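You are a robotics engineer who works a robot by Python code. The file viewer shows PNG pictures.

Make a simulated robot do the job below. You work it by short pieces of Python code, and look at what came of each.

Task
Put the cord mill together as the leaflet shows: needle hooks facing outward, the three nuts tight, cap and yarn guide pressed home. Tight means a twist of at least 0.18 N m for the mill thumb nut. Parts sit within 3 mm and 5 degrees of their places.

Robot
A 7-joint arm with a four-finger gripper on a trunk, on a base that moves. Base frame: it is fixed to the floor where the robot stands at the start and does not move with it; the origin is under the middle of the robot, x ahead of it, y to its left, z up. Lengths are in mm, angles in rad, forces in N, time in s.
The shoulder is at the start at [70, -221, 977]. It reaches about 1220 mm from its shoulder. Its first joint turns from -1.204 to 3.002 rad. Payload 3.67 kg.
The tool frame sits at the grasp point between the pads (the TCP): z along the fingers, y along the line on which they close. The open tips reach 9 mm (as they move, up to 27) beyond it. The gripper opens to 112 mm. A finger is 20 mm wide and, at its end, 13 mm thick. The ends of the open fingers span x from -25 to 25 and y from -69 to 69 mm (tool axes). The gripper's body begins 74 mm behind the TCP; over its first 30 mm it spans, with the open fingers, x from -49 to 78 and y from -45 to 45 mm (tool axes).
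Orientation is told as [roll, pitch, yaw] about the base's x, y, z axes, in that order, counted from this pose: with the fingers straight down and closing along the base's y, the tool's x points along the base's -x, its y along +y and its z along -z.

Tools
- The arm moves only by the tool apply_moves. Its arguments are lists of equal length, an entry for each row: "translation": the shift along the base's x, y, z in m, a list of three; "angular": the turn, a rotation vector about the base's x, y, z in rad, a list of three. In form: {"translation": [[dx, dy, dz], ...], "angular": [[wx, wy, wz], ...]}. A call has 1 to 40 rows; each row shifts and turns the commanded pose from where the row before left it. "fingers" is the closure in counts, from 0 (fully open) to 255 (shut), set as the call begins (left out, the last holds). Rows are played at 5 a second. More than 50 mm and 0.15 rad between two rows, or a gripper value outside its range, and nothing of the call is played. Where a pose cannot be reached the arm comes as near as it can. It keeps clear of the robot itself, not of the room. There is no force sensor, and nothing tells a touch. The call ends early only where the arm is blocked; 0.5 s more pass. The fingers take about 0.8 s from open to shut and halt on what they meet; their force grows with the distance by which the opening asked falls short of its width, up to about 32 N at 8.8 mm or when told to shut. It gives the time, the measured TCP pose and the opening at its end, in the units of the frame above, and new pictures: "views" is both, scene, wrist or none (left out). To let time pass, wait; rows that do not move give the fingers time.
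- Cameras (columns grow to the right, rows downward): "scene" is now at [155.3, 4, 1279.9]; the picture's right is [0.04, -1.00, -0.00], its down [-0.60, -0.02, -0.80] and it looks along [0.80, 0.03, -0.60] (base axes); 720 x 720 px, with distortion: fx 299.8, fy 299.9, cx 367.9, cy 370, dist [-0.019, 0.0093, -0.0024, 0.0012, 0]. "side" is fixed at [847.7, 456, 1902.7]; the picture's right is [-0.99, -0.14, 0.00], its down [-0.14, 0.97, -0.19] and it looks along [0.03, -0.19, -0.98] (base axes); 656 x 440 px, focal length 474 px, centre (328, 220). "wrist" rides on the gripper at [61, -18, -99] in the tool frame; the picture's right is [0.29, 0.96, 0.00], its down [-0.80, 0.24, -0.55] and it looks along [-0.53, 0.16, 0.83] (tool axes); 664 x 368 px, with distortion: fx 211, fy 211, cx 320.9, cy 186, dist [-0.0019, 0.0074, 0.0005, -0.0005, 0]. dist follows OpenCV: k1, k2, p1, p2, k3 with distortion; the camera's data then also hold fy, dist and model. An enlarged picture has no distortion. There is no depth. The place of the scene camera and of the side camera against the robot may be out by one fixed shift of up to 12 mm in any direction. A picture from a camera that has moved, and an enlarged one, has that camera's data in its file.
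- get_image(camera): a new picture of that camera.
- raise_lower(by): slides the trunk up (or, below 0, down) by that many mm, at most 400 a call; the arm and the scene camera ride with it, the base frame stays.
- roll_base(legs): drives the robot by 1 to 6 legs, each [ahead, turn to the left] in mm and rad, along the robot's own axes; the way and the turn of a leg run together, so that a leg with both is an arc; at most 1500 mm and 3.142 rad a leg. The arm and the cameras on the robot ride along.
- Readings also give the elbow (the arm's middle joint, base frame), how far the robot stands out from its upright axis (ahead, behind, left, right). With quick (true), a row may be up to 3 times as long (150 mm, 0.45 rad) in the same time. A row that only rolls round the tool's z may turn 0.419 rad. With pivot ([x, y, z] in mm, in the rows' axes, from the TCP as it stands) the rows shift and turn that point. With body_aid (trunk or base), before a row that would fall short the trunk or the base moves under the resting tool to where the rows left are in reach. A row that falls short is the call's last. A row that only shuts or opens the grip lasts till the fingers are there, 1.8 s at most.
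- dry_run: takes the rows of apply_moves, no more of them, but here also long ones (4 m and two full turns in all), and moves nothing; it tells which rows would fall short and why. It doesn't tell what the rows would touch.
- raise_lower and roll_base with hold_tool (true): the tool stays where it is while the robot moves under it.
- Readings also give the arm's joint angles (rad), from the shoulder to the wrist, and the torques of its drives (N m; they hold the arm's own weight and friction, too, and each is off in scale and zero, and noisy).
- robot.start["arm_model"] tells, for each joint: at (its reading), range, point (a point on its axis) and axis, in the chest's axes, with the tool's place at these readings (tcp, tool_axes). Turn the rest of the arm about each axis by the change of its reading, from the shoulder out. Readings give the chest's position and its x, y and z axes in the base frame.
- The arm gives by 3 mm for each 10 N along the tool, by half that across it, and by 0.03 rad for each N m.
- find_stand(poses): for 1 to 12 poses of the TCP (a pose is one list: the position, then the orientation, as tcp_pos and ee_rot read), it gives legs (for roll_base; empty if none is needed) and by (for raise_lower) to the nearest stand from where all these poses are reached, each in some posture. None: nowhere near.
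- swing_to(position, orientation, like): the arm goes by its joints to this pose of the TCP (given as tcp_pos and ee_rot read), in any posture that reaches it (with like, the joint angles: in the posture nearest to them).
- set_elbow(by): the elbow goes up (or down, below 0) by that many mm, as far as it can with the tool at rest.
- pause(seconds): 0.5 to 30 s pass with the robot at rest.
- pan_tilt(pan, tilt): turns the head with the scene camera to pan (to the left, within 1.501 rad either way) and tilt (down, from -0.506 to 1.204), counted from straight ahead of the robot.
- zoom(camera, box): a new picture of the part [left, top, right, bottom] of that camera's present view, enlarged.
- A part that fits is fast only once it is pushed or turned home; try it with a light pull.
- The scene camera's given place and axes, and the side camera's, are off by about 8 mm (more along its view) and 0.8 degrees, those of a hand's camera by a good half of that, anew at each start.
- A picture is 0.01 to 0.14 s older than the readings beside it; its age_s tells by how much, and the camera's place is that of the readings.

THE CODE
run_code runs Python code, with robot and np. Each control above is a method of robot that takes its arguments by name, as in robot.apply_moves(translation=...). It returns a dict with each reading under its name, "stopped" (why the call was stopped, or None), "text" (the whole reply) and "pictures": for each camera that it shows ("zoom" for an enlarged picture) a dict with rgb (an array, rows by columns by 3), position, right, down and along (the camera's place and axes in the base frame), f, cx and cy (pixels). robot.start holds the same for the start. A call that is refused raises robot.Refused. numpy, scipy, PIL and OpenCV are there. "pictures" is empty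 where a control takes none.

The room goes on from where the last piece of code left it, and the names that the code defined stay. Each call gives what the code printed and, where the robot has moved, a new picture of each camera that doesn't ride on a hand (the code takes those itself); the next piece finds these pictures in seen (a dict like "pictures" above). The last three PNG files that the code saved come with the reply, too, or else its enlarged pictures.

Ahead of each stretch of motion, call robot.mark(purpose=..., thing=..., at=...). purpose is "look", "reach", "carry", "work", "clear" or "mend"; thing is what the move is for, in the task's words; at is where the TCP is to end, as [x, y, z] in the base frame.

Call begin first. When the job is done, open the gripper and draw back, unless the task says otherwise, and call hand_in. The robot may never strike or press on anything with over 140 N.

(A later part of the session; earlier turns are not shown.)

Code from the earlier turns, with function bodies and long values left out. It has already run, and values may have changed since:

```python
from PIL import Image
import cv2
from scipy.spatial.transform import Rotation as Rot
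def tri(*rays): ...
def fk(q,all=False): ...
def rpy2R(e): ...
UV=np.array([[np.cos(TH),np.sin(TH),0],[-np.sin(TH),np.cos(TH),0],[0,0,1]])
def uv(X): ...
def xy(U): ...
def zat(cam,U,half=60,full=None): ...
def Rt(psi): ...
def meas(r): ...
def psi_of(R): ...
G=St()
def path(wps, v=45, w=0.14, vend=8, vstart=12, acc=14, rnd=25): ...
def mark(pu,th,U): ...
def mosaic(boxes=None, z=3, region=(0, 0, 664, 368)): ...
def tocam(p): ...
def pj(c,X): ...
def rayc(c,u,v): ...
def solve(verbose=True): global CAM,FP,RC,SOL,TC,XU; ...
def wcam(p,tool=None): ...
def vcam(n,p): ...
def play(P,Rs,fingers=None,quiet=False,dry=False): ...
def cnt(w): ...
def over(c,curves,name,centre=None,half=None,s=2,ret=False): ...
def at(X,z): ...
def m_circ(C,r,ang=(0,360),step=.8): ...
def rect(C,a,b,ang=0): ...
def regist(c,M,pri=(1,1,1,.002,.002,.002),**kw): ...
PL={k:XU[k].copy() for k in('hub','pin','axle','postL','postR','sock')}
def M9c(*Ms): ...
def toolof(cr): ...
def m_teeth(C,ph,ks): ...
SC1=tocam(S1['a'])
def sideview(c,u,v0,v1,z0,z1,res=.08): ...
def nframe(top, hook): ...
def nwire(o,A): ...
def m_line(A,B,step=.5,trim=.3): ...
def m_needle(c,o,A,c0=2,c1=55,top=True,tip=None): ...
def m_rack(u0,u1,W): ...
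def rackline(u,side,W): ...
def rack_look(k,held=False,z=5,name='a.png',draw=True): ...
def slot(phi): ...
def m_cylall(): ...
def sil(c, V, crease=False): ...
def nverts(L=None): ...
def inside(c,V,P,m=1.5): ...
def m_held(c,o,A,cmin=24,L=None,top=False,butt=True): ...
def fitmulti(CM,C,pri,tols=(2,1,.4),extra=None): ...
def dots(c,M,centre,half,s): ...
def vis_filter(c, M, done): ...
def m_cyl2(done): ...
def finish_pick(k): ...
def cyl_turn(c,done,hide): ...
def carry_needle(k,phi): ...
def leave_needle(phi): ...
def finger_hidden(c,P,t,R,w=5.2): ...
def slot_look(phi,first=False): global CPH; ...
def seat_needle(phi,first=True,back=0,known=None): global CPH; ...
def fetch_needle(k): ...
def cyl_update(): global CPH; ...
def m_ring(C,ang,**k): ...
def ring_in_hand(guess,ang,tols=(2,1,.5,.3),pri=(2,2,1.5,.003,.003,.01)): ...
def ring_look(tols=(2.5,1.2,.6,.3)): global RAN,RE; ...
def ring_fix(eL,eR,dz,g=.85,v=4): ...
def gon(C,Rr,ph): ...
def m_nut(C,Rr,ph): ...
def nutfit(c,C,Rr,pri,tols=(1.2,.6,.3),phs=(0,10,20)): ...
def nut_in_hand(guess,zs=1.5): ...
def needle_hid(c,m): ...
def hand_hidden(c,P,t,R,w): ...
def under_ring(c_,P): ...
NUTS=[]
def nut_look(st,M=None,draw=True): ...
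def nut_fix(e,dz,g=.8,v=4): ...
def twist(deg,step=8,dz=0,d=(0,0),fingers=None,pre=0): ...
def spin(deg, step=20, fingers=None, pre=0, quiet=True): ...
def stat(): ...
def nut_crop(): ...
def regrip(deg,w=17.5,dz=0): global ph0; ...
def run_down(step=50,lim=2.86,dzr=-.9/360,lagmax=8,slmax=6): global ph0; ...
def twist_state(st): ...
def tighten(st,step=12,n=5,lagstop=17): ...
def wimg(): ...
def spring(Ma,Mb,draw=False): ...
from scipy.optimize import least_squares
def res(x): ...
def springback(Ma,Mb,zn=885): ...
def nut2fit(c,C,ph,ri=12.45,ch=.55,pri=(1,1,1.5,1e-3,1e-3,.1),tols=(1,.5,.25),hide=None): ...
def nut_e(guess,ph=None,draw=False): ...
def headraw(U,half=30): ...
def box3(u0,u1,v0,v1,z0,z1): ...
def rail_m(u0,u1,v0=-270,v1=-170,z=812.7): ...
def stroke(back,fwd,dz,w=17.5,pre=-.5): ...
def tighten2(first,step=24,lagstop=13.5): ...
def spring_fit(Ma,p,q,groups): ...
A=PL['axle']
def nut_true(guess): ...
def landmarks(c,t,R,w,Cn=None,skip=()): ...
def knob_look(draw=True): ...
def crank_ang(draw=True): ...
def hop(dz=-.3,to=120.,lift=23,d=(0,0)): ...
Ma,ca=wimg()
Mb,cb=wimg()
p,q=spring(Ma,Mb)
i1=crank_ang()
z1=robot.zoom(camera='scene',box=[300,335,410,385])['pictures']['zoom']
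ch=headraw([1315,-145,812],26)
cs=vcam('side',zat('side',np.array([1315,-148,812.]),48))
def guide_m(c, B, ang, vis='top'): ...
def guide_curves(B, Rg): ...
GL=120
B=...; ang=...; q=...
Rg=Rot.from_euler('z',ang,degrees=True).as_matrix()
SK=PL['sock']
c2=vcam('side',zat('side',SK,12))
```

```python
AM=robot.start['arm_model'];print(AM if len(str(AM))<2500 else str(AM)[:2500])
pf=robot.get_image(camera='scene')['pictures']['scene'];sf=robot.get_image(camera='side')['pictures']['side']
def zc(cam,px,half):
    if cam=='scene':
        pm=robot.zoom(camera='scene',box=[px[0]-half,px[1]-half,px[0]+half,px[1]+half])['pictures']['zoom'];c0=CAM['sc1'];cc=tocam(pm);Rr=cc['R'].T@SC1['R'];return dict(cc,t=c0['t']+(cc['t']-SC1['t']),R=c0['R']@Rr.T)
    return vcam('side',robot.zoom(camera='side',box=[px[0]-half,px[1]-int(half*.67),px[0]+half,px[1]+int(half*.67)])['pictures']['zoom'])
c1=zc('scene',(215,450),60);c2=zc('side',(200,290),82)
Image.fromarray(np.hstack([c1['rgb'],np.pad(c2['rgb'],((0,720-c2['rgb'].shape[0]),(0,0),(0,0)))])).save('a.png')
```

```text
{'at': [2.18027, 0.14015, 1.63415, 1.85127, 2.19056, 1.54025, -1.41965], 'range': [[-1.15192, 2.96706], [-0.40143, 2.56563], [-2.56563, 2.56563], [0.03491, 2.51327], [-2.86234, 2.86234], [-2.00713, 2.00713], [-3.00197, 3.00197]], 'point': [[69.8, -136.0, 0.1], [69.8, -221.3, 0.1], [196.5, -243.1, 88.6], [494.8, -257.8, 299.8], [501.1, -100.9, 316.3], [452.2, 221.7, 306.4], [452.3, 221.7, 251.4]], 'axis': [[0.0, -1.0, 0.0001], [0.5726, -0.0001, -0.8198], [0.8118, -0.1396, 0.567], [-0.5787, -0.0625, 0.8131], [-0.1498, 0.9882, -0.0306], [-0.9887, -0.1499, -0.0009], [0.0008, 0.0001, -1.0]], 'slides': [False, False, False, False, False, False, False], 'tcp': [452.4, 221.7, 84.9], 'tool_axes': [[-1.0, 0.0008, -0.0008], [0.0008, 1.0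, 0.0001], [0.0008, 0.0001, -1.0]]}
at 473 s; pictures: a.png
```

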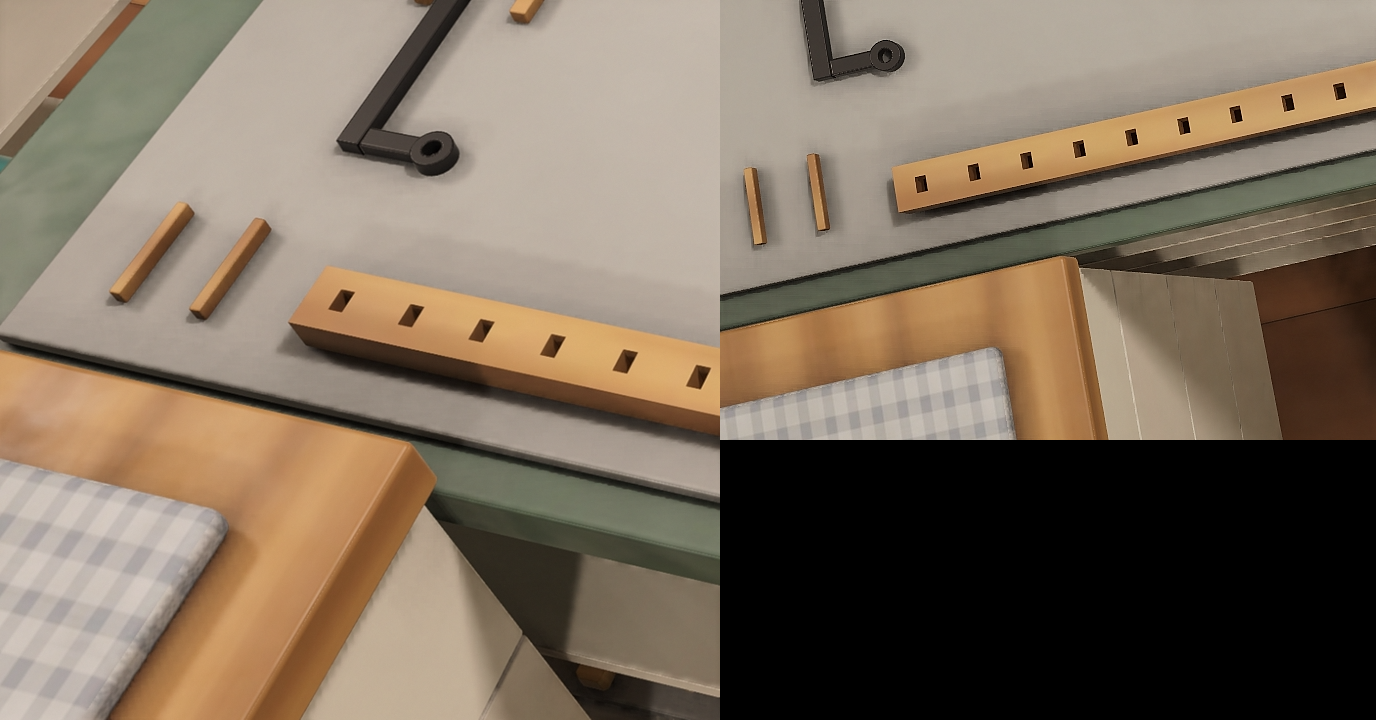

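```python
print('counter',tri(rayc(c1,412,444),rayc(c2,1072-720,258)))
print('cloth',tri(rayc(c1,222,512),rayc(c2,998-720,349)))
print('rack',tri(rayc(c1,329,266),rayc(c2,892-720,167)),tri(rayc(c1,289,322),rayc(c2,898-720,212)))
JR=np.array(AM['range'])
print(G.r['robot x, y, heading'],G.r['chest position'],uv(G.r['chest position']),uv(G.r['elbow']),G.r['joint angles'],G.r['trunk travel left (down, up)'])
```

```text
counter (array([1193.96,   47.87,  867.28]), [0.59, 0.59])
cloth (array([1237.82,   86.11,  874.28]), [0.29, 0.29])
rack (array([1293.72,  -27.7 ,  824.5 ]), [0.18, 0.18]) (array([1294.2 ,   -2.04,  824.66]), [0.15, 0.15])
[609.2, 665.7, -0.678] [609.2, 665.0, 1153.2] [ 803.39  409.78 1153.2 ] [ 173.     44.47 1064.5 ] [2.279, 1.852, 1.0, 2.21, 1.492, 1.775, 1.372] [-600.0, 240.0]
at 473 s; pictures: none, as the robot has not moved
```

```python
def ik2(U,R,q0,chest=None,w=.5):
    chest=np.array(G.r['chest position']) if chest is None else chest;Rc=Rot.from_euler('z',G.r['robot x, y, heading'][2]).as_matrix()
    Xl=Rc.T@(xy(U)-chest);Rl=Rc.T@(UV.T@R);q0=np.array(q0)
    def f(q):
        T=fk(q);return np.r_[T[:3,3]-Xl,300*Rot.from_matrix(T[:3,:3]@Rl.T).as_rotvec(),w*(q-q0)]
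    s=least_squares(f,np.clip(q0,JR[:,0]+.02,JR[:,1]-.02),bounds=(JR[:,0]+.01,JR[:,1]-.01))
    P=fk(s.x,True)[1];return s.x,np.linalg.norm(s.fun[:6]),uv(Rc@P[3]+chest),uv(Rc@P[5]+chest)
Rx=lambda a:Rot.from_euler('x',a,degrees=True).as_matrix()
t,R=meas(G.r);print(ik2(t,R,G.r['joint angles']))
qt=[1.74,0.15,1.11,1.26,1.88,1.21,1.6];qs=[1.97,1.52,1.18,2.05,1.59,1.57,1.1]
for th in(40,45,50,55,60):
    Rp=Rx(-th)@Rt(-90);Tp=np.array([1329,-145,811.])-Rp@np.array([-22,0,24.])
    Rf=Rx(90-th)@Rt(-90);Tf=SK+(0,0,42)-Rf@np.array([-22,0,24.])
    print(th,'pick',Tp,*ik2(Tp,Rp,qt));print('   sock',Tf,*ik2(Tf,Rf,qs))
```

```text
(array([2.28, 1.86, 1.  , 2.21, 1.49, 1.78, 1.37]), np.float64(6.577332477561439e-06), array([ 173.2 ,   43.35, 1062.3 ]), array([ 531.06, -264.36, 1157.3 ]))
40 pick [1329.   -146.43  843.53] [ 1.89 -0.09  0.94  1.64  1.28  1.34  2.33] 0.0014840827579593121 [ 966.3  -152.21 1292.94] [1328.96   -3.99 1013.15]
   sock [ 717.11 -297.71  885.23] [1.71 1.21 1.15 1.69 2.31 1.78 0.97] 0.0009762127394398642 [ 349.51 -189.85 1167.75] [ 717.14 -467.34 1027.66]
45 pick [1329.   -143.59  843.53] [ 1.89 -0.12  0.92  1.65  1.23  1.39  2.38] 0.0015374419088683513 [ 979.03 -141.71 1292.27] [1328.95   13.09 1000.09]
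   sock [ 717.11 -297.71  888.07] [1.74 1.23 1.15 1.74 2.24 1.74 0.99] 0.0008772148880144792 [ 340.41 -183.14 1172.55] [ 717.14 -454.28 1044.74]
50 pick [1329.   -140.76  843.28] [ 1.89 -0.15  0.9   1.66  1.19  1.44  2.43] 0.0015774137351414167 [ 992.32 -130.28 1290.7 ] [1328.95   28.97  985.6 ]
   sock [ 717.11 -297.46  890.9 ] [1.77 1.25 1.15 1.78 2.18 1.7  1.01] 0.0007751666663396191 [ 331.34 -176.12 1176.46] [ 717.14 -439.78 1060.62]
55 pick [1329.   -137.96  842.79] [ 1.89 -0.19  0.87  1.66  1.15  1.5   2.47] 0.0016065754202829303 [1006.   -117.93 1288.22] [1328.95   43.53  969.77]
   sock [ 717.11 -296.97  893.69] [1.79 1.27 1.15 1.83 2.11 1.66 1.04] 0.0006706578594561375 [ 322.36 -168.89 1179.46] [ 717.14 -423.95 1075.18]
60 pick [1329.   -135.22  842.05] [ 1.89 -0.23  0.84  1.65  1.11  1.55  2.51] 0.001626906575027756 [1019.92 -104.68 1284.77] [1328.95   56.65  952.74]
   sock [ 717.11 -296.23  896.44] [1.82 1.3  1.15 1.88 2.04 1.62 1.07] 0.0005639734535851236 [ 313.57 -161.52 1181.55] [ 717.14 -406.92 1088.3 ]
at 473 s; pictures: none, as the robot has not moved
```

```python
from scipy.spatial.transform import Slerp
def go2(*wps,fingers=None,dry=False,quiet=False,**kw):
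    Rs=[G.R]+[w[1] for w in wps];a=np.r_[0,np.cumsum([max(1e-4,np.degrees(np.linalg.norm(Rot.from_matrix(Rs[i+1]@Rs[i].T).as_rotvec()))) for i in range(len(wps))])]
    keep=G.psi;G.psi=0.
    try: P,s=path([(w[0],a[i+1]) for i,w in enumerate(wps)],**kw)
    finally: G.psi=keep
    RR=list(Slerp(a,Rot.from_matrix(np.array(Rs)))(np.clip(s,0,a[-1])).as_matrix())
    if dry=='poses': return P,RR
    return play(list(P),RR,fingers,quiet,dry)
Rz=lambda a:Rot.from_euler('z',a,degrees=True).as_matrix()
GL=119.4;B=np.array([1329.55,-207.7,811.2]);ang=90.55;Rg=Rz(ang)
Rp=Rz(ang-90)@Rx(-45)@Rt(-90)
GP=B+Rg@np.array([62,0,0]);Tp=at(GP,846.6)+np.array([0,1.0,0])
HP=Tp+(0.8,.8,14)
wp=[(G.p+(0,0,30),G.R),(G.p+(35,8,65),Rt(-112)),(np.array([850,-215,985.]),Rx(-10)@Rt(-103)),(at(HP+(-50,0,0),930),Rx(3)@Rp),(at(HP,890),Rp),(HP,Rp)]
r=go2(*wp,dry=True,rnd=40);print(r['text'],Tp)
if 'every row' in r['text']:
    mark('reach','yarn guide',HP)
    go2(*wp,rnd=40,vstart=8,vend=4,fingers=cnt(24))
    t,R=meas(G.r);M=mosaic(z=3,region=(120,0,540,368));c=wcam(M)
    over(c,guide_curves(B,Rg)+box3(1341,1349,-270,-170,807,812.7)[:1],'a.png',s=1)
```

```text
would fall short: row 20, 21, 22, 23, 24, 25, 26, 27, 28, 29 (row 20: the arm would meet the robot's body; short by 27.0 mm and 0.035 rad; another posture of the arm reaches the last pose; with body_aid the robot looks for a place from which the rows are in reach) [1328.95 -144.7   846.6 ]
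at 473 s; pictures: scene, side
```

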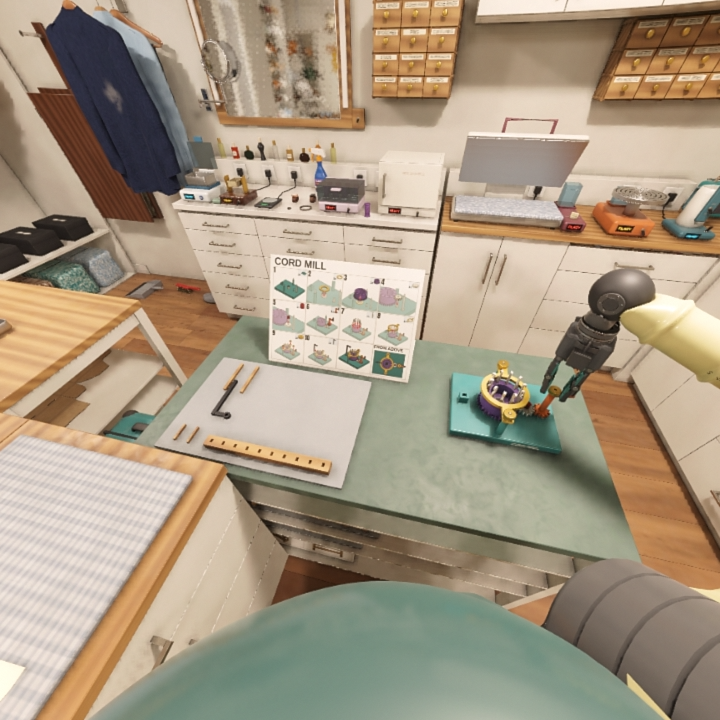

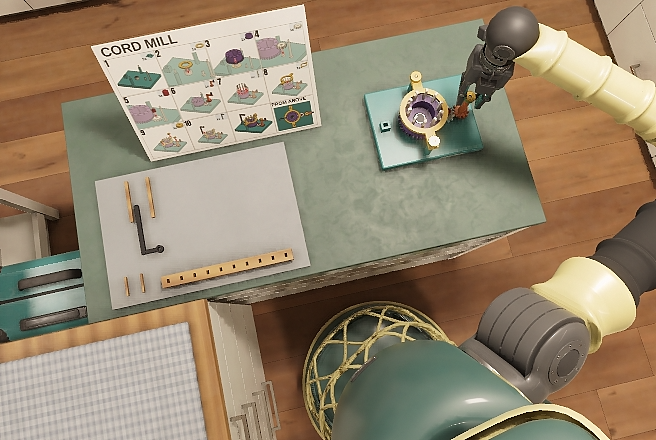

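```python
def pick_wp(th,s=62,late=0):
    Rp=Rz(ang-90)@Rx(-th)@Rt(-90);GP=B+Rg@np.array([s,0,0]);cor=np.array([-25.3,0,28.])
    Tp=at(GP,808.5)-Rp@cor;HP=Tp+(0.8,.8,14)
    if late: wp=[(G.p+(0,0,30),G.R),(G.p+(35,8,65),Rt(-112)),(np.array([850,-235,985.]),Rt(-103)),(at(HP+(-60,-30,0),940),Rx(th*.7)@Rp),(at(HP,890),Rp),(HP,Rp)]
    else: wp=[(G.p+(0,0,30),G.R),(G.p+(35,8,65),Rt(-112)),(np.array([850,-215,985.]),Rx(-10)@Rt(-103)),(at(HP+(-50,0,0),930),Rx(3)@Rp),(at(HP,890),Rp),(HP,Rp)]
    return wp+[(Tp,Rp)],Tp,Rp
for th in(45,40,35,30,25,20):
    for late in(0,1):
        wp,Tp,Rp=pick_wp(th,late=late);P,_=go2(*wp,dry='poses',rnd=40);print(th,late,len(P),go2(*wp,dry=True,rnd=40)['text'][:230])
```

```text
45 0 30 would fall short: row 20, 21, 22, 23, 24, 25, 26, 27, 28, 29, 30 (row 20: the arm would meet the robot's body; short by 13.0 mm and 0.017 rad; another posture of the arm reaches the last pose; with body_aid the robot looks for a p
45 1 31 would fall short: row 24, 25, 26, 27, 28, 29, 30, 31 (row 24: the arm would meet the robot's body; short by 6.0 mm and 0.0 rad; another posture of the arm reaches the last pose; with body_aid the robot looks for a place from which
40 0 30 would fall short: row 21, 22, 23, 24, 25, 26, 27, 28, 29, 30 (row 21: the arm would meet the robot's body; short by 39.0 mm and 0.052 rad; another posture of the arm reaches the last pose; with body_aid the robot looks for a place
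40 1 31 would fall short: row 25, 26, 27, 28, 29, 30, 31 (row 25: the arm would meet the robot's body; short by 20.0 mm and 0.017 rad; another posture of the arm reaches the last pose; with body_aid the robot looks for a place from which 
35 0 30 would fall short: row 21, 22, 23, 24, 25, 26, 27, 28, 29, 30 (row 21: the arm would meet the robot's body; short by 19.0 mm and 0.017 rad; another posture of the arm reaches the last pose; with body_aid the robot looks for a place
35 1 30 would fall short: row 25, 26, 27, 28, 29, 30 (row 25: the arm would meet the robot's body; short by 29.0 mm and 0.052 rad; another posture of the arm reaches the last pose; with body_aid the robot looks for a place from which the 
30 0 30 would fall short: row 22, 23, 24, 25, 26, 27, 28, 29, 30 (row 22: the arm would meet the robot's body; short by 37.0 mm and 0.035 rad; another posture of the arm reaches the last pose; with body_aid the robot looks for a place fro
30 1 30 would fall short: row 26, 27, 28, 29, 30 (row 26: the arm would meet the robot's body; short by 37.0 mm and 0.122 rad; another posture of the arm reaches the last pose; with body_aid the robot looks for a place from which the rows
25 0 30 would fall short: row 22, 23, 24, 25, 26, 27, 28, 29, 30 (row 22: the arm would meet the robot's body; short by 6.0 mm and 0.0 rad; another posture of the arm reaches the last pose; with body_aid the robot looks for a place from w
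25 1 30 would fall short: row 26, 27, 28, 29, 30 (row 26: the arm would meet the robot's body; short by 22.0 mm and 0.052 rad; another posture of the arm reaches the last pose; with body_aid the robot looks for a place from which the rows
20 0 30 would fall short: row 23, 24, 25, 26, 27, 28, 29, 30 (row 23: the arm would meet the robot's body; short by 8.0 mm and 0.0 rad; another posture of the arm reaches the last pose; with body_aid the robot looks for a place from which
20 1 30 would fall short: row 27, 28, 29, 30 (row 27: the arm would meet the robot's body; short by 45.0 mm and 0.122 rad; another posture of the arm reaches the last pose; with body_aid the robot looks for a place from which the rows are
at 473 s; pictures: scene, side
```

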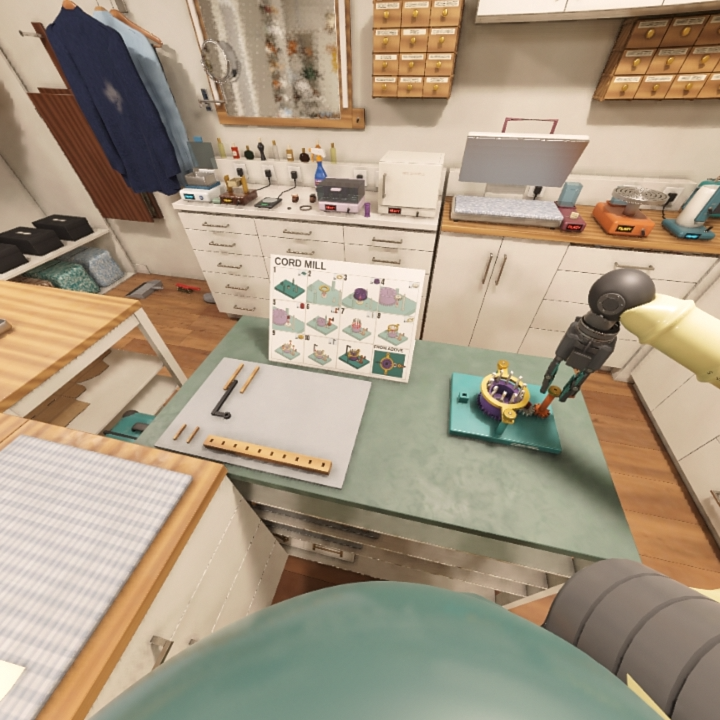

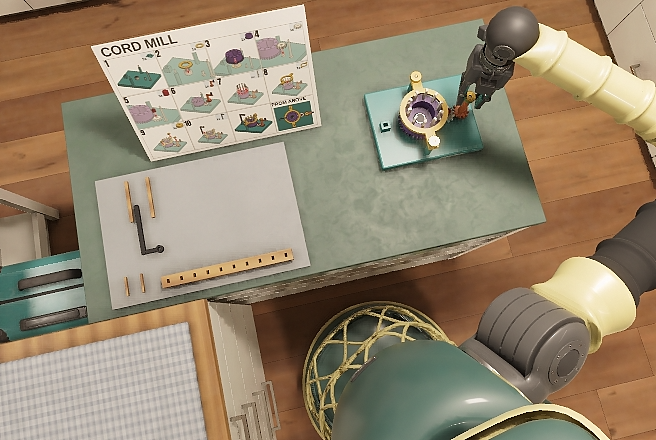

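```python
wp,Tp,Rp=pick_wp(45);print(go2(*wp,dry=True,rnd=40)['text'])
def R2rpy(R):
    Rb=UV.T@R;R0=rpy2R([0,0,0]);e=Rot.from_matrix(Rb@R0.T).as_euler('xyz');assert np.allclose(rpy2R(e),Rb,atol=1e-6);return e
Rf=Rx(45)@Rt(-90);Tf=SK+(0,0,42)-Rf@np.array([-22,0,24.])
r=robot.find_stand(poses=[list(map(float,np.r_[xy(Tp),R2rpy(Rp)])),list(map(float,np.r_[xy(Tf),R2rpy(Rf)]))]);print(r['text'])
# vertical hand over the same wrist places, and the other grip direction
for nm,U,R_ in(('vert -90',at(Tp,860),Rt(-90)),('vert 0',at(Tp,860),Rt(0)),('vert -90 v=-60',np.array([1329,-60,860.]),Rt(-90)),('vert 0 v=-60',np.array([1329,-60,860.]),Rt(0)),('vert -90 v=13',np.array([1329,13,800.]),Rt(-90))):
    w_=[(G.p+(0,0,30),G.R),(np.array([850,-215,985.]),Rt(-100)),(at(U,930),R_),(U,R_)];print(nm,go2(*w_,dry=True,rnd=40)['text'][:200])
w_=[(G.p+(0,0,30),G.R),(np.array([850,-215,985.]),Rt(-10)),(at(Tp,930),Rx(-45)@Rt(90)),(Tp,Rx(-45)@Rt(90))];print('other way',go2(*w_,dry=True,rnd=40)['text'][:200])
for l in G.log:
    if l[0][0]>1300 and l[0][2]<870: print(l[0],np.round(l[2]['joint angles'],2),uv(l[2]['elbow']).round(),l[2]['chest position'][2])
```

```text
would fall short: row 20, 21, 22, 23, 24, 25, 26, 27, 28, 29, 30 (row 20: the arm would meet the robot's body; short by 13.0 mm and 0.017 rad; another posture of the arm reaches the last pose; with body_aid the robot looks for a place from which the rows are in reach)
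legs: []
by: 100.0
vert -90 every row is in reach
vert 0 every row is in reach
vert -90 v=-60 would fall short: row 21, 22, 23, 24 (row 21: the arm would meet the robot's body; short by 7.0 mm and 0.0 rad; the last pose is in reach with the trunk moved by 100.0 mm; with body_aid the robot look
vert 0 v=-60 would fall short: row 22, 23, 24 (row 22: the arm would meet the robot's body; short by 32.0 mm and 0.0 rad; the last pose is in reach with the trunk moved by 100.0 mm; with body_aid the robot looks f
vert -90 v=13 would fall short: row 20, 21, 22, 23, 24, 25, 26 (row 20: joint 5, 7 at its end (1 is at the shoulder); short by 12.0 mm and 0.017 rad; another posture of the arm reaches the last pose; with body_aid 
other way would fall short: row 15, 16, 17, 18, 19, 20, 21, 22, 23, 24 (row 15: the arm would meet the robot's body; short by 19.0 mm and 0.035 rad; another posture of the arm reaches the last pose; with body_a
[1396.56 -173.87  849.  ] [ 1.82 -0.05  0.98  1.23  2.05  1.13  2.39] [ 956. -170. 1259.] 1151.0
[1396.58 -172.07  837.53] [ 1.81 -0.06  0.98  1.23  2.05  1.11  2.4 ] [ 957. -166. 1258.] 1151.0
[1396.58 -172.07  837.53] [ 1.81 -0.06  0.98  1.23  2.05  1.11  2.4 ] [ 957. -166. 1258.] 1151.0
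[1391.5   -59.73  855.  ] [ 1.58  0.02  1.4   1.43  1.6   1.4  -1.89] [ 935. -197. 1154.] 1158.7
[1392.2   -61.93  842.54] [ 1.56  0.02  1.38  1.42  1.59  1.39 -1.9 ] [ 939. -196. 1149.] 1158.6
[1392.2   -61.93  842.54] [ 1.56  0.02  1.38  1.42  1.59  1.39 -1.9 ] [ 939. -196. 1149.] 1158.6
[1368.56 -232.77  855.  ] [1.67 0.09 1.22 1.21 1.78 1.28 0.04] [ 903. -214. 1200.] 1164.9
[1368.36 -232.77  841.8 ] [1.66 0.08 1.21 1.21 1.78 1.28 0.04] [ 905. -218. 1194.] 1165.1
[1368.36 -232.77  839.  ] [1.66 0.08 1.21 1.2  1.78 1.28 0.04] [ 905. -212. 1195.] 1164.6
[1368.36 -232.77  844.5 ] [1.66 0.09 1.21 1.21 1.78 1.28 0.04] [ 901. -214. 1199.] 1164.2
[1368.36 -232.77  844.5 ] [1.66 0.09 1.21 1.21 1.78 1.28 0.03] [ 904. -214. 1195.] 1164.4
[1370.96 -232.47  844.8 ] [1.66 0.08 1.21 1.2  1.78 1.28 0.03] [ 905. -214. 1194.] 1164.4
[1371.86 -232.47  844.8 ] [1.66 0.08 1.21 1.2  1.78 1.28 0.03] [ 906. -215. 1195.] 1164.4
[1371.86 -232.47  844.8 ] [1.66 0.08 1.22 1.2  1.78 1.28 0.03] [ 909. -213. 1195.] 1164.4
[1371.86 -232.47  866.8 ] [1.68 0.08 1.22 1.2  1.8  1.3  0.03] [ 908. -212. 1207.] 1164.4
[1326.58 -268.91  855.  ] [ 1.75  0.15  1.12  1.27  1.88  1.23 -0.02] [ 870. -229. 1226.] 1150.3
[1326.18 -268.56  841.4 ] [ 1.74  0.15  1.11  1.26  1.88  1.21 -0.02] [ 869. -227. 1221.] 1150.4
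[1326.48 -268.56  843.  ] [ 1.74  0.15  1.11  1.26  1.88  1.22 -0.02] [ 874. -227. 1220.] 1150.2
[1326.48 -268.56  843.  ] [ 1.74  0.15  1.11  1.26  1.88  1.21 -0.02] [ 870. -227. 1222.] 1150.3
at 473 s; pictures: scene, side
```

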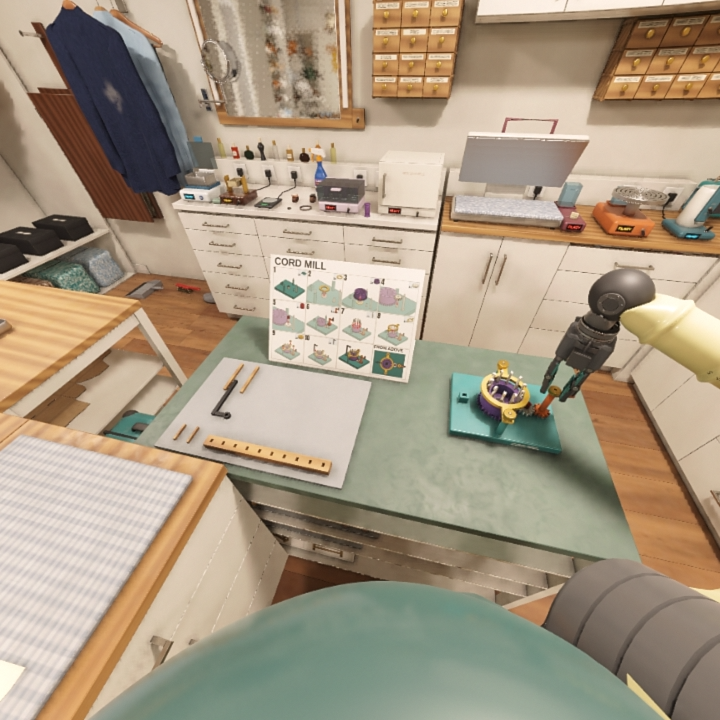

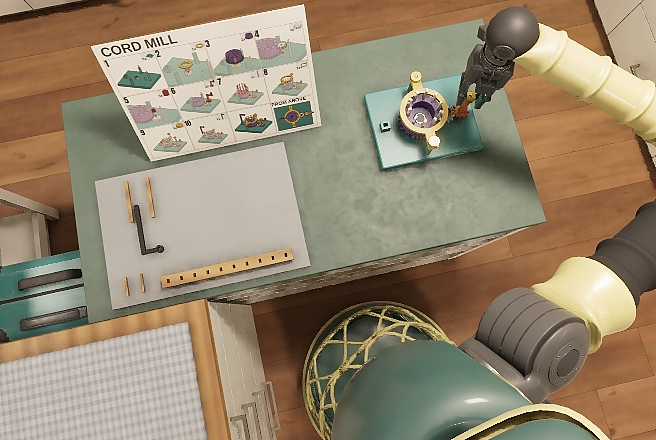

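```python
def ik3(U,R,q0,chest,head,w=3.):
    Rc=Rot.from_euler('z',head).as_matrix();Xl=Rc.T@(xy(U)-chest);Rl=Rc.T@(UV.T@R);q=np.array(q0,float)
    def f(q):
        T=fk(q);return np.r_[T[:3,3]-Xl,300*Rot.from_matrix(T[:3,:3]@Rl.T).as_rotvec()]
    for it in range(6):
        r=f(q);J=np.array([(f(q+1e-5*e)-r)/1e-5 for e in np.eye(7)]).T;q=q-np.linalg.pinv(J)@r
    P=fk(q,True)[1];return q,uv(Rc@P[3]+chest)
def sim(P,RR,q,chest,head):
    o=[]
    for p,R in zip(P,RR): q,el=ik3(p,R,q,chest,head);o.append(np.r_[q,el])
    return np.array(o)
ch0=np.array(G.r['chest position']);h0=G.r['robot x, y, heading'][2];q0=np.array(G.r['joint angles'])
wp,Tp,Rp=pick_wp(45);P,RR=go2(*wp,dry='poses',rnd=40);o=sim(P,RR,q0,ch0,h0);print(o[17:,1].round(2),o[-1])
for up in(100,160,220):
    keep=G.p.copy();G.p=G.p+(0,0,up)
    w_=[(np.array([850,-215,max(985.,G.p[2]-40)]),Rx(-10)@Rt(-103))]+wp[3:];P,RR=go2(*w_,dry='poses',rnd=40);G.p=keep
    o=sim(P,RR,q0,ch0+(0,0,up),h0);print('trunk',up,'min q2',o[:,1].min().round(3),o[-1])
for tn in(.15,.25,.35):
    keep=(G.p.copy(),G.R.copy());c_=uv(ch0);Rr=Rot.from_euler('z',tn).as_matrix();G.p=c_+Rr@(G.p+(0,0,50)-c_);G.R=Rr@G.R
    qq,_=ik3(keep[0]+(0,0,50),keep[1],q0,ch0,h0)
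    w_=[(np.array([900,-215,985.]),Rx(-12)@Rt(-97))]+wp[3:];P,RR=go2(*w_,dry='poses',rnd=40);print(G.p,end=' ');G.p,G.R=keep
    o=sim(P,RR,qq,ch0,h0+tn);print('turn',tn,'min q2',o[:,1].min().round(3),o[-1])
```

```text
[ 0.91  0.79  0.68  0.57  0.46  0.35  0.25  0.15  0.06 -0.02 -0.06 -0.07 -0.07] [   1.83   -0.07    0.96    1.73    1.15    1.46    4.07  964.69 -161.87 1266.94]
trunk 100 min q2 -0.101 [   1.67   -0.1     0.9     1.64    1.04    1.45    4.11  980.71 -163.88 1283.67]
trunk 160 min q2 -0.117 [   1.58   -0.12    0.87    1.57    0.97    1.44    4.12  986.47 -159.65 1292.39]
trunk 220 min q2 -0.133 [   1.48   -0.13    0.84    1.48    0.9     1.41    4.13  989.83 -150.65 1301.13]
[ 634.01 -296.96  985.5 ] turn 0.15 min q2 0.095 [   1.83    0.1     0.94    1.82    1.14    1.51    4.13  982.48 -190.8  1266.3 ]
[ 705.41 -310.34  985.5 ] turn 0.25 min q2 0.216 [   1.83    0.22    0.93    1.87    1.12    1.55    4.16  993.44 -210.2  1262.51]
[ 777.79 -316.52  985.5 ] turn 0.35 min q2 0.336 [   1.83    0.34    0.91    1.93    1.11    1.58    4.19 1005.01 -227.24 1259.74]
at 473 s; pictures: none, as the robot has not moved
```

```python
import types
print(psi_of(Rt(-90)));
def names(co):
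    s=set(co.co_names)
    for k in co.co_consts:
        if isinstance(k,types.CodeType): s|=names(k)
    return s
for nm in('Rz','Rx','A','B','K','D','H','S','M','SK','AM','JR','GP','GL','Rg','Rp','Tp','Rf','Tf','sim','stat','spin','hop','stroke','spring','zc','ang','N1','N2','HR','HA','HP','P','RR','R','t','c','q','p','q0'):
    u=[k for k,f in list(globals().items()) if isinstance(f,types.FunctionType) and f.__globals__ is globals() and nm in names(f.__code__) and nm not in f.__code__.co_varnames]
    if u: print(nm,u)
```

```text
175.28761101961533
Rz ['Rt', 'rect', 'm_slots', 'tx', 'm_teeth', 'seat_needle', '_mr', 'ring_look', 'under_ring', 'pick_wp']
Rx ['pick_wp']
A ['landmarks', 'crank_ang']
B ['pick_wp']
JR ['ik2']
GL ['guide_m', 'guide_curves']
Rg ['pick_wp']
stat ['spin', 'regrip', 'stroke', 'hop']
spin ['regrip', 'stroke']
spring ['springback']
ang ['pick_wp']
R ['mosaic', 'grip', 'finish_pick', 'regrip', 'stroke', 'hop', 'go2', 'pick_wp']
t ['res']
p ['go', 'grip', 'rel', 'reg_pin', 'rack_look', 'slot_look', 'leave_needle', 'fetch_needle', 'carry_needle', 'seat_needle', 'finish_pick', '_sl', 'ring_look', 'ring_fix', 'nut_look', 'nut_fix', 'spin', 'regrip', 'stroke', 'hop', 'pick_wp']
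at 473 s; pictures: none, as the robot has not moved
```

```python
def Rz(a): return Rot.from_euler('z',a).as_matrix()
def Rzd(a): return Rz(np.radians(a))
print(psi_of(Rt(-90)),np.allclose(Rt(G.psi),G.R,atol=1e-6));Rg=Rzd(ang)
def pick_wp(th,s=62,late=0):
    Rp=Rzd(ang-90)@Rx(-th)@Rt(-90);GP=B+Rg@np.array([s,0,0]);cor=np.array([-25.3,0,28.])
    Tp=at(GP,808.9)-Rp@cor;HP=Tp+(0.8,.8,14)
    if late: wp=[(G.p+(0,0,30),G.R),(G.p+(35,8,65),Rt(-112)),(np.array([850,-235,985.]),Rt(-103)),(at(HP+(-60,-30,0),940),Rx(th*.7)@Rp),(at(HP,890),Rp),(HP,Rp)]
    else: wp=[(G.p+(0,0,30),G.R),(G.p+(35,8,65),Rt(-112)),(np.array([850,-215,985.]),Rx(-10)@Rt(-103)),(at(HP+(-50,0,0),930),Rx(3)@Rp),(at(HP,890),Rp),(HP,Rp)]
    return wp+[(Tp,Rp)],Tp,Rp
for th in(45,35,25):
    for late in(0,1):
        wp,Tp,Rp=pick_wp(th,late=late);P,RR=go2(*wp,dry='poses',rnd=40);o=sim(P,RR,q0,ch0,h0);print(th,late,len(P),o[17:,1].round(2),o[-1],'\n   ',go2(*wp,dry=True,rnd=40)['text'][:260])
wp,Tp,Rp=pick_wp(45);Rf=Rx(45)@Rt(-90);Tf=SK+(0,0,42)-Rf@np.array([-22,0,24.])
r=robot.find_stand(poses=[list(map(float,np.r_[xy(Tp),R2rpy(Rp)])),list(map(float,np.r_[xy(Tf),R2rpy(Rf)]))]);print(r['text'])
```

```text
-89.99999999999999 True
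45 0 23 [ 0.16  0.07 -0.01 -0.07 -0.08 -0.09] [   1.85   -0.09    0.97    1.66    1.19    1.44    2.35  968.83 -155.63 1276.67] 
    every row is in reach
45 1 24 [ 0.24  0.14  0.06 -0.03 -0.12 -0.14 -0.15] [   1.93   -0.15    0.88    1.66    1.27    1.34    2.39  986.01 -127.41 1312.27] 
    every row is in reach
35 0 23 [ 0.22  0.13  0.05 -0.01 -0.02 -0.02] [   1.85   -0.02    1.01    1.63    1.3     1.34    2.25  943.81 -175.18 1275.31] 
    every row is in reach
35 1 24 [ 0.31  0.22  0.12  0.03 -0.05 -0.07 -0.07] [   1.91   -0.07    0.93    1.63    1.37    1.26    2.27  957.86 -153.74 1306.91] 
    every row is in reach
25 0 23 [0.26 0.18 0.1  0.05 0.03 0.03] [   1.83    0.03    1.05    1.6     1.43    1.27    2.12  921.28 -192.36 1268.27] 
    every row is in reach
25 1 23 [ 0.3   0.21  0.11  0.02 -0.   -0.  ] [   1.88   -0.      0.98    1.6     1.49    1.2     2.13  932.07 -177.31 1294.43] 
    every row is in reach
legs: []
by: 0.0
at 473 s; pictures: scene, side
```

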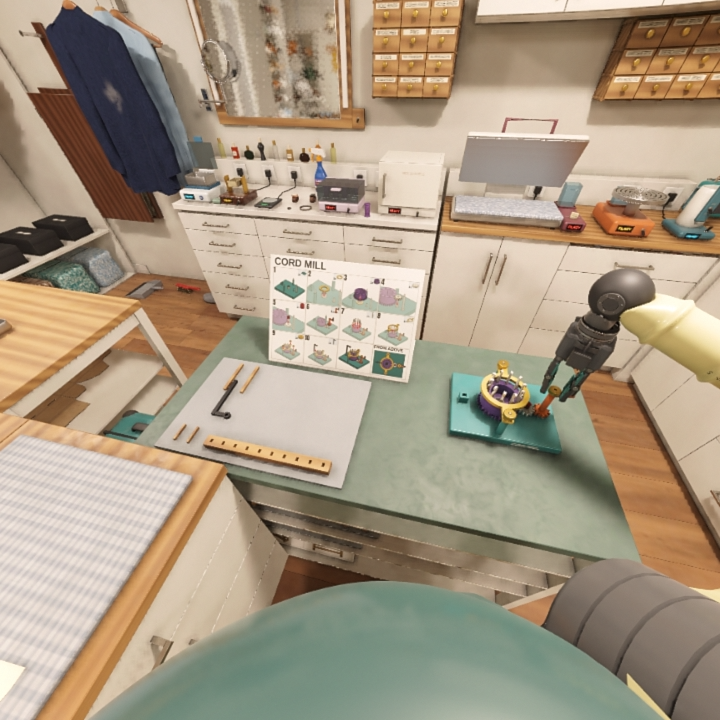

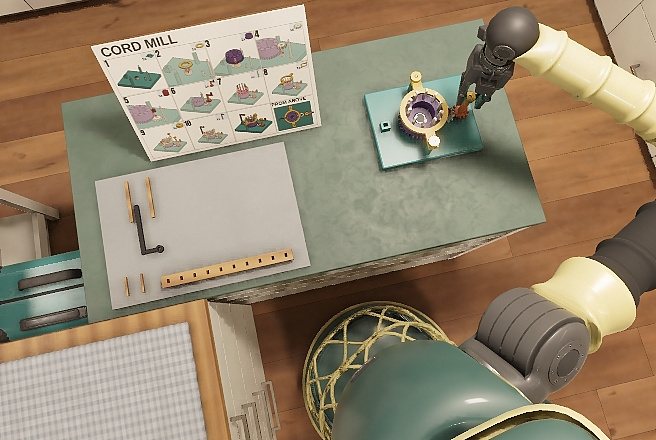

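```python
wp,Tp,Rp=pick_wp(45);wp=wp[:-1];HP=wp[-1][0];print(Tp,HP)
P,RR=go2(*wp,dry='poses',rnd=40,vstart=7,vend=4);print(np.round(P[:5],1),[round(psi_of(r_),1) for r_ in RR[:5]])
r=go2(*wp,dry=True,rnd=40,vstart=7,vend=4);print(r['text'])
if 'every row' in r['text']:
    mark('reach','yarn guide',HP)
    go2(*wp,rnd=40,vstart=7,vend=4)
    t,R=meas(G.r);M=mosaic(z=3,region=(120,0,540,368));c=wcam(M)
    over(c,guide_curves(B,Rg)+box3(1341,1349,-270,-170,807,812.7)[:1],'a.png',s=1)
```

```text
[1328.94 -143.79  846.59] [1329.74 -142.99  860.59]
[[ 530.3 -263.7  951. ]
 [ 542.  -261.   976.7]
 [ 576.3 -254.4  996.8]
 [ 619.7 -247.9  997.5]
 [ 663.1 -241.7  995.2]] [np.float64(-115.0), np.float64(-114.0), np.float64(-111.7), np.float64(-110.3), np.float64(-108.9)]
every row is in reach
t 478.9 tcp [1329.41 -143.58  860.1 ] err [-0.33 -0.59 -0.49] rot err mrad [1.37 2.85 1.28] w 28.3 q [ 1.85 -0.07  0.99  1.66  1.19  1.46  2.33] stop None
at 479 s; pictures: scene, side, a.png
```

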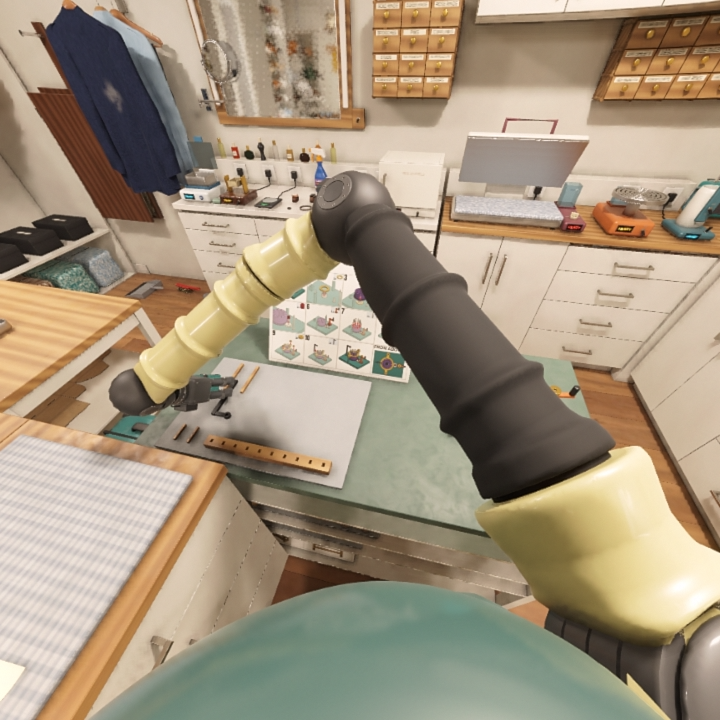

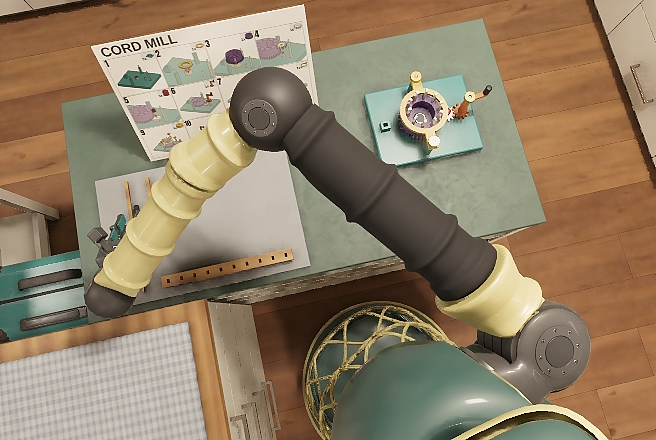

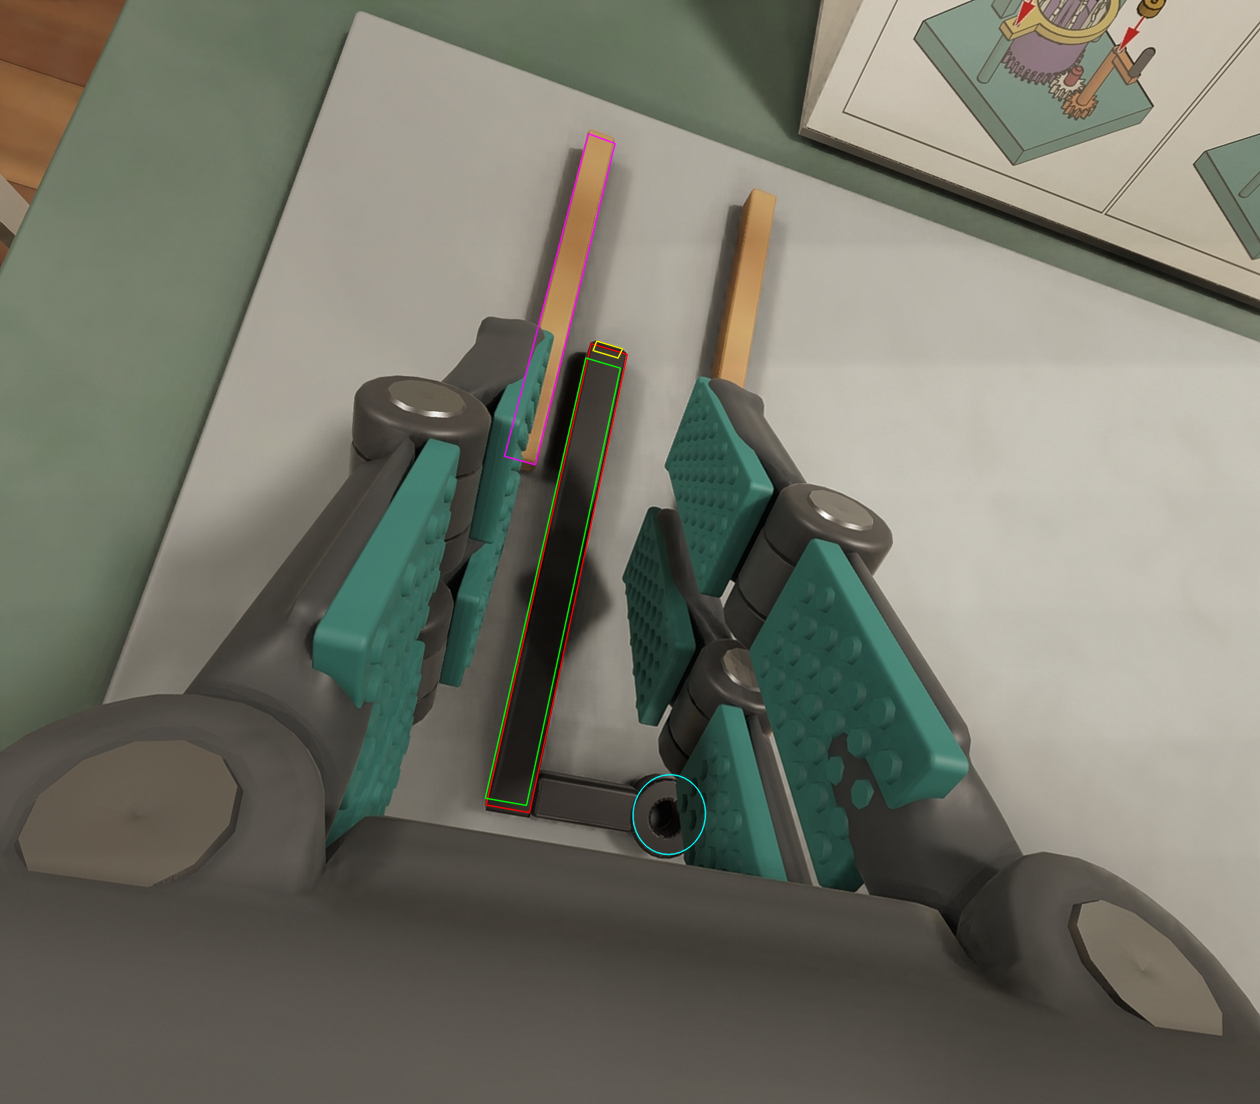

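```python
def gm(B,Rg,parts):
    P=lambda s,a,h:B+Rg@np.array([s,a,h]);L=GL;o=[]
    for k in parts:
        if k[0]=='long': o.append(m_line(P(k[3],k[1],k[2]),P(k[4],k[1],k[2])))
        if k[0]=='cross': o.append(m_line(P(k[1],-k[3],k[2]),P(k[1],k[3],k[2]),.15))
        if k[0]=='eye':
            a=np.linspace(0,2*np.pi,120,endpoint=False);X=np.array([P(L-5+k[1]*np.cos(b),38+k[1]*np.sin(b),k[2]) for b in a]);N=np.array([Rg@[np.cos(b),np.sin(b),0] for b in a]);T=np.array([Rg@[-np.sin(b),np.cos(b),0] for b in a]);o.append(np.c_[X,N,T])
    return M9c(*o)
M=mosaic(z=5,region=(240,20,400,300));c=wcam(M);t,R=M['tool'];w=G.r['grip_width']
def rail_m2(u0,u1): return M9c(m_line((u0,-268,812.4),(u0,-205,812.4)),m_line((u0+1,-270,812.4),(u1-1,-270,812.4),.15))
m=M9c(gm(B,Rg,[('long',-5,3.8,3,GL),('long',5,3.8,3,GL-11),('cross',GL,3.8,4.5),('cross',0,2.6,3.3),('eye',9,3.8)]),m_line((1349,-268,812.4),(1349,-215,812.4)),m_line((1291,-268,812.4),(1291,-212,812.4)),m_line((1342,-270,812.4),(1348,-270,812.4),.15),m_line((1292,-270,812.4),(1298,-270,812.4),.15))
m=m[~finger_hidden(c,m[:,:3],t,R,w)];u_=pj(c,m[:,:3]);m=m[(u_>8).all(1)&(u_<np.array(c['rgb'].shape[1::-1])-8).all(1)]
cr,x,q=regist(c,m,pri=(2,2,3,.003,.003,.003),tols=(2,1,.5,.3));t2,R2=toolof(cr);print(t2-t,Rot.from_matrix(R2@Rp.T).as_rotvec()*1e3,q,len(m))
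print('tool',t2,'target',Tp,'post in tool y',(R2.T@(B+Rg@[62,0,0]-t2)),'dir',R2.T@Rg[:,0])
over(cr,guide_curves(B,Rg)+box3(1341,1349,-270,-170,807,812.7)[:1],'a.png',s=.9)
```

```text
[-0.18 -1.64 -1.58] [13.95 -1.11  0.  ] 0.8 826
tool [1329.23 -145.22  858.52] target [1328.94 -143.79  846.59] post in tool y [-32.65   0.34  34.26] dir [-0.72  0.   -0.7 ]
at 479 s; pictures: a.png
```

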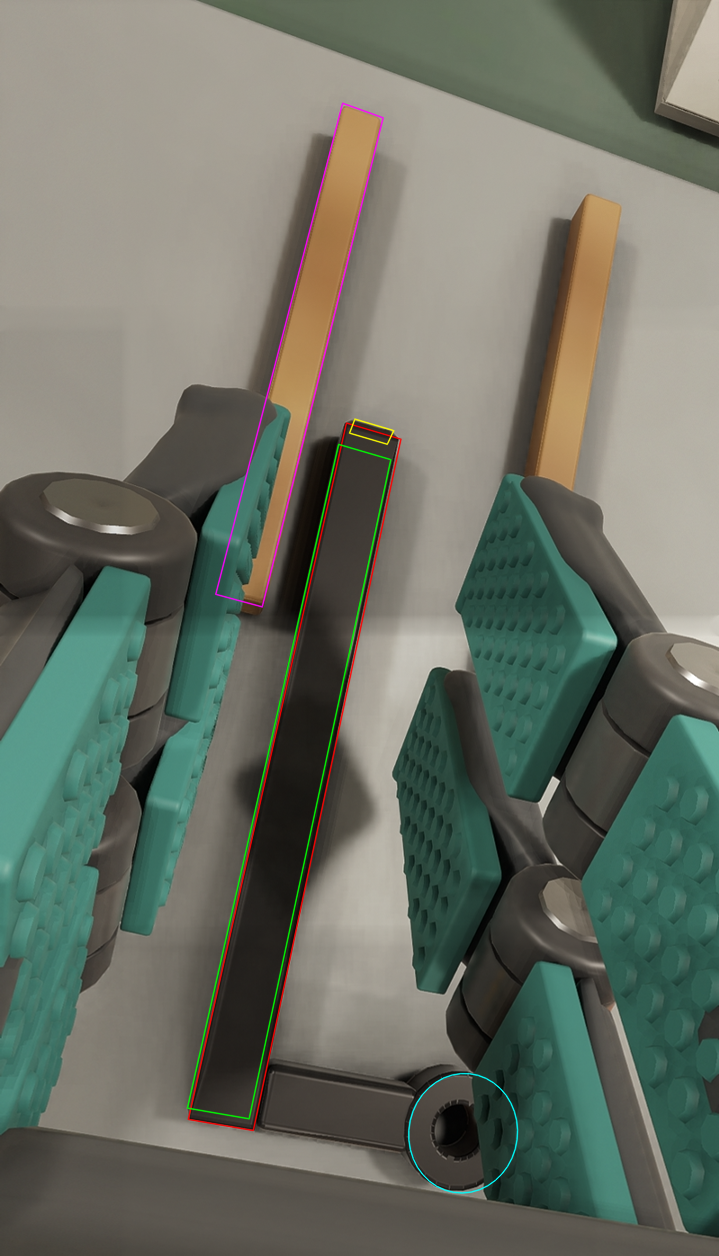

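```python
def guide_reg(draw=True):
    M=mosaic(z=5,region=(240,20,400,300));c=wcam(M);t,R=M['tool'];w=G.r['grip_width']
    m=M9c(gm(B,Rg,[('long',-5,3.8,3,GL),('long',5,3.8,3,GL-11),('cross',GL,3.8,4.5),('cross',0,2.6,3.3),('eye',9,3.8)]),m_line((1349,-268,812.4),(1349,-215,812.4)),m_line((1291,-268,812.4),(1291,-212,812.4)),m_line((1342,-270,812.4),(1348,-270,812.4),.15),m_line((1292,-270,812.4),(1298,-270,812.4),.15))
    m=m[~finger_hidden(c,m[:,:3],t,R,w)];u_=pj(c,m[:,:3]);m=m[(u_>8).all(1)&(u_<np.array(c['rgb'].shape[1::-1])-8).all(1)]
    cr,x,q=regist(c,m,pri=(2,2,3,.003,.003,.003),tols=(2,1,.5,.3));t2,R2=toolof(cr)
    print('tool',t2,'reg-read',t2-t,Rot.from_matrix(R2@Rp.T).as_rotvec()*1e3,q,len(m),'post in tool',(R2.T@(B+Rg@[62,0,0]-t2)))
    if draw: over(cr,guide_curves(B,Rg)+box3(1341,1349,-270,-170,807,812.7)[:1],'a.png',s=.8)
    return t2,R2
D=G.p+(-.3,0,-12.3);mark('reach','yarn guide',D)
go2((D,Rp),v=6,vstart=4,vend=1.8)
print(G.r['joint torques']);t2,R2=guide_reg()
ch=headraw([1325,-147,815],14);over(ch,guide_curves(B,Rg)[:2],'b.png',s=1)
```

```text
t 479.8 tcp [1327.72 -144.66  847.1 ] err [-1.71 -1.67 -1.19] rot err mrad [1.34 4.26 1.86] w 28.3 q [ 1.84 -0.08  0.98  1.66  1.18  1.46  2.34] stop None
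[50.6, 3.9, 18.91, -3.45, -1.01, 0.72, 0.3]
tool [1327.92 -144.85  846.59] reg-read [ 0.2  -0.19 -0.51] [18.62  0.59 -0.38] 0.76 821 post in tool [-23.93  -1.04  26.08]
at 480 s; pictures: scene, side, a.png, b.png
```

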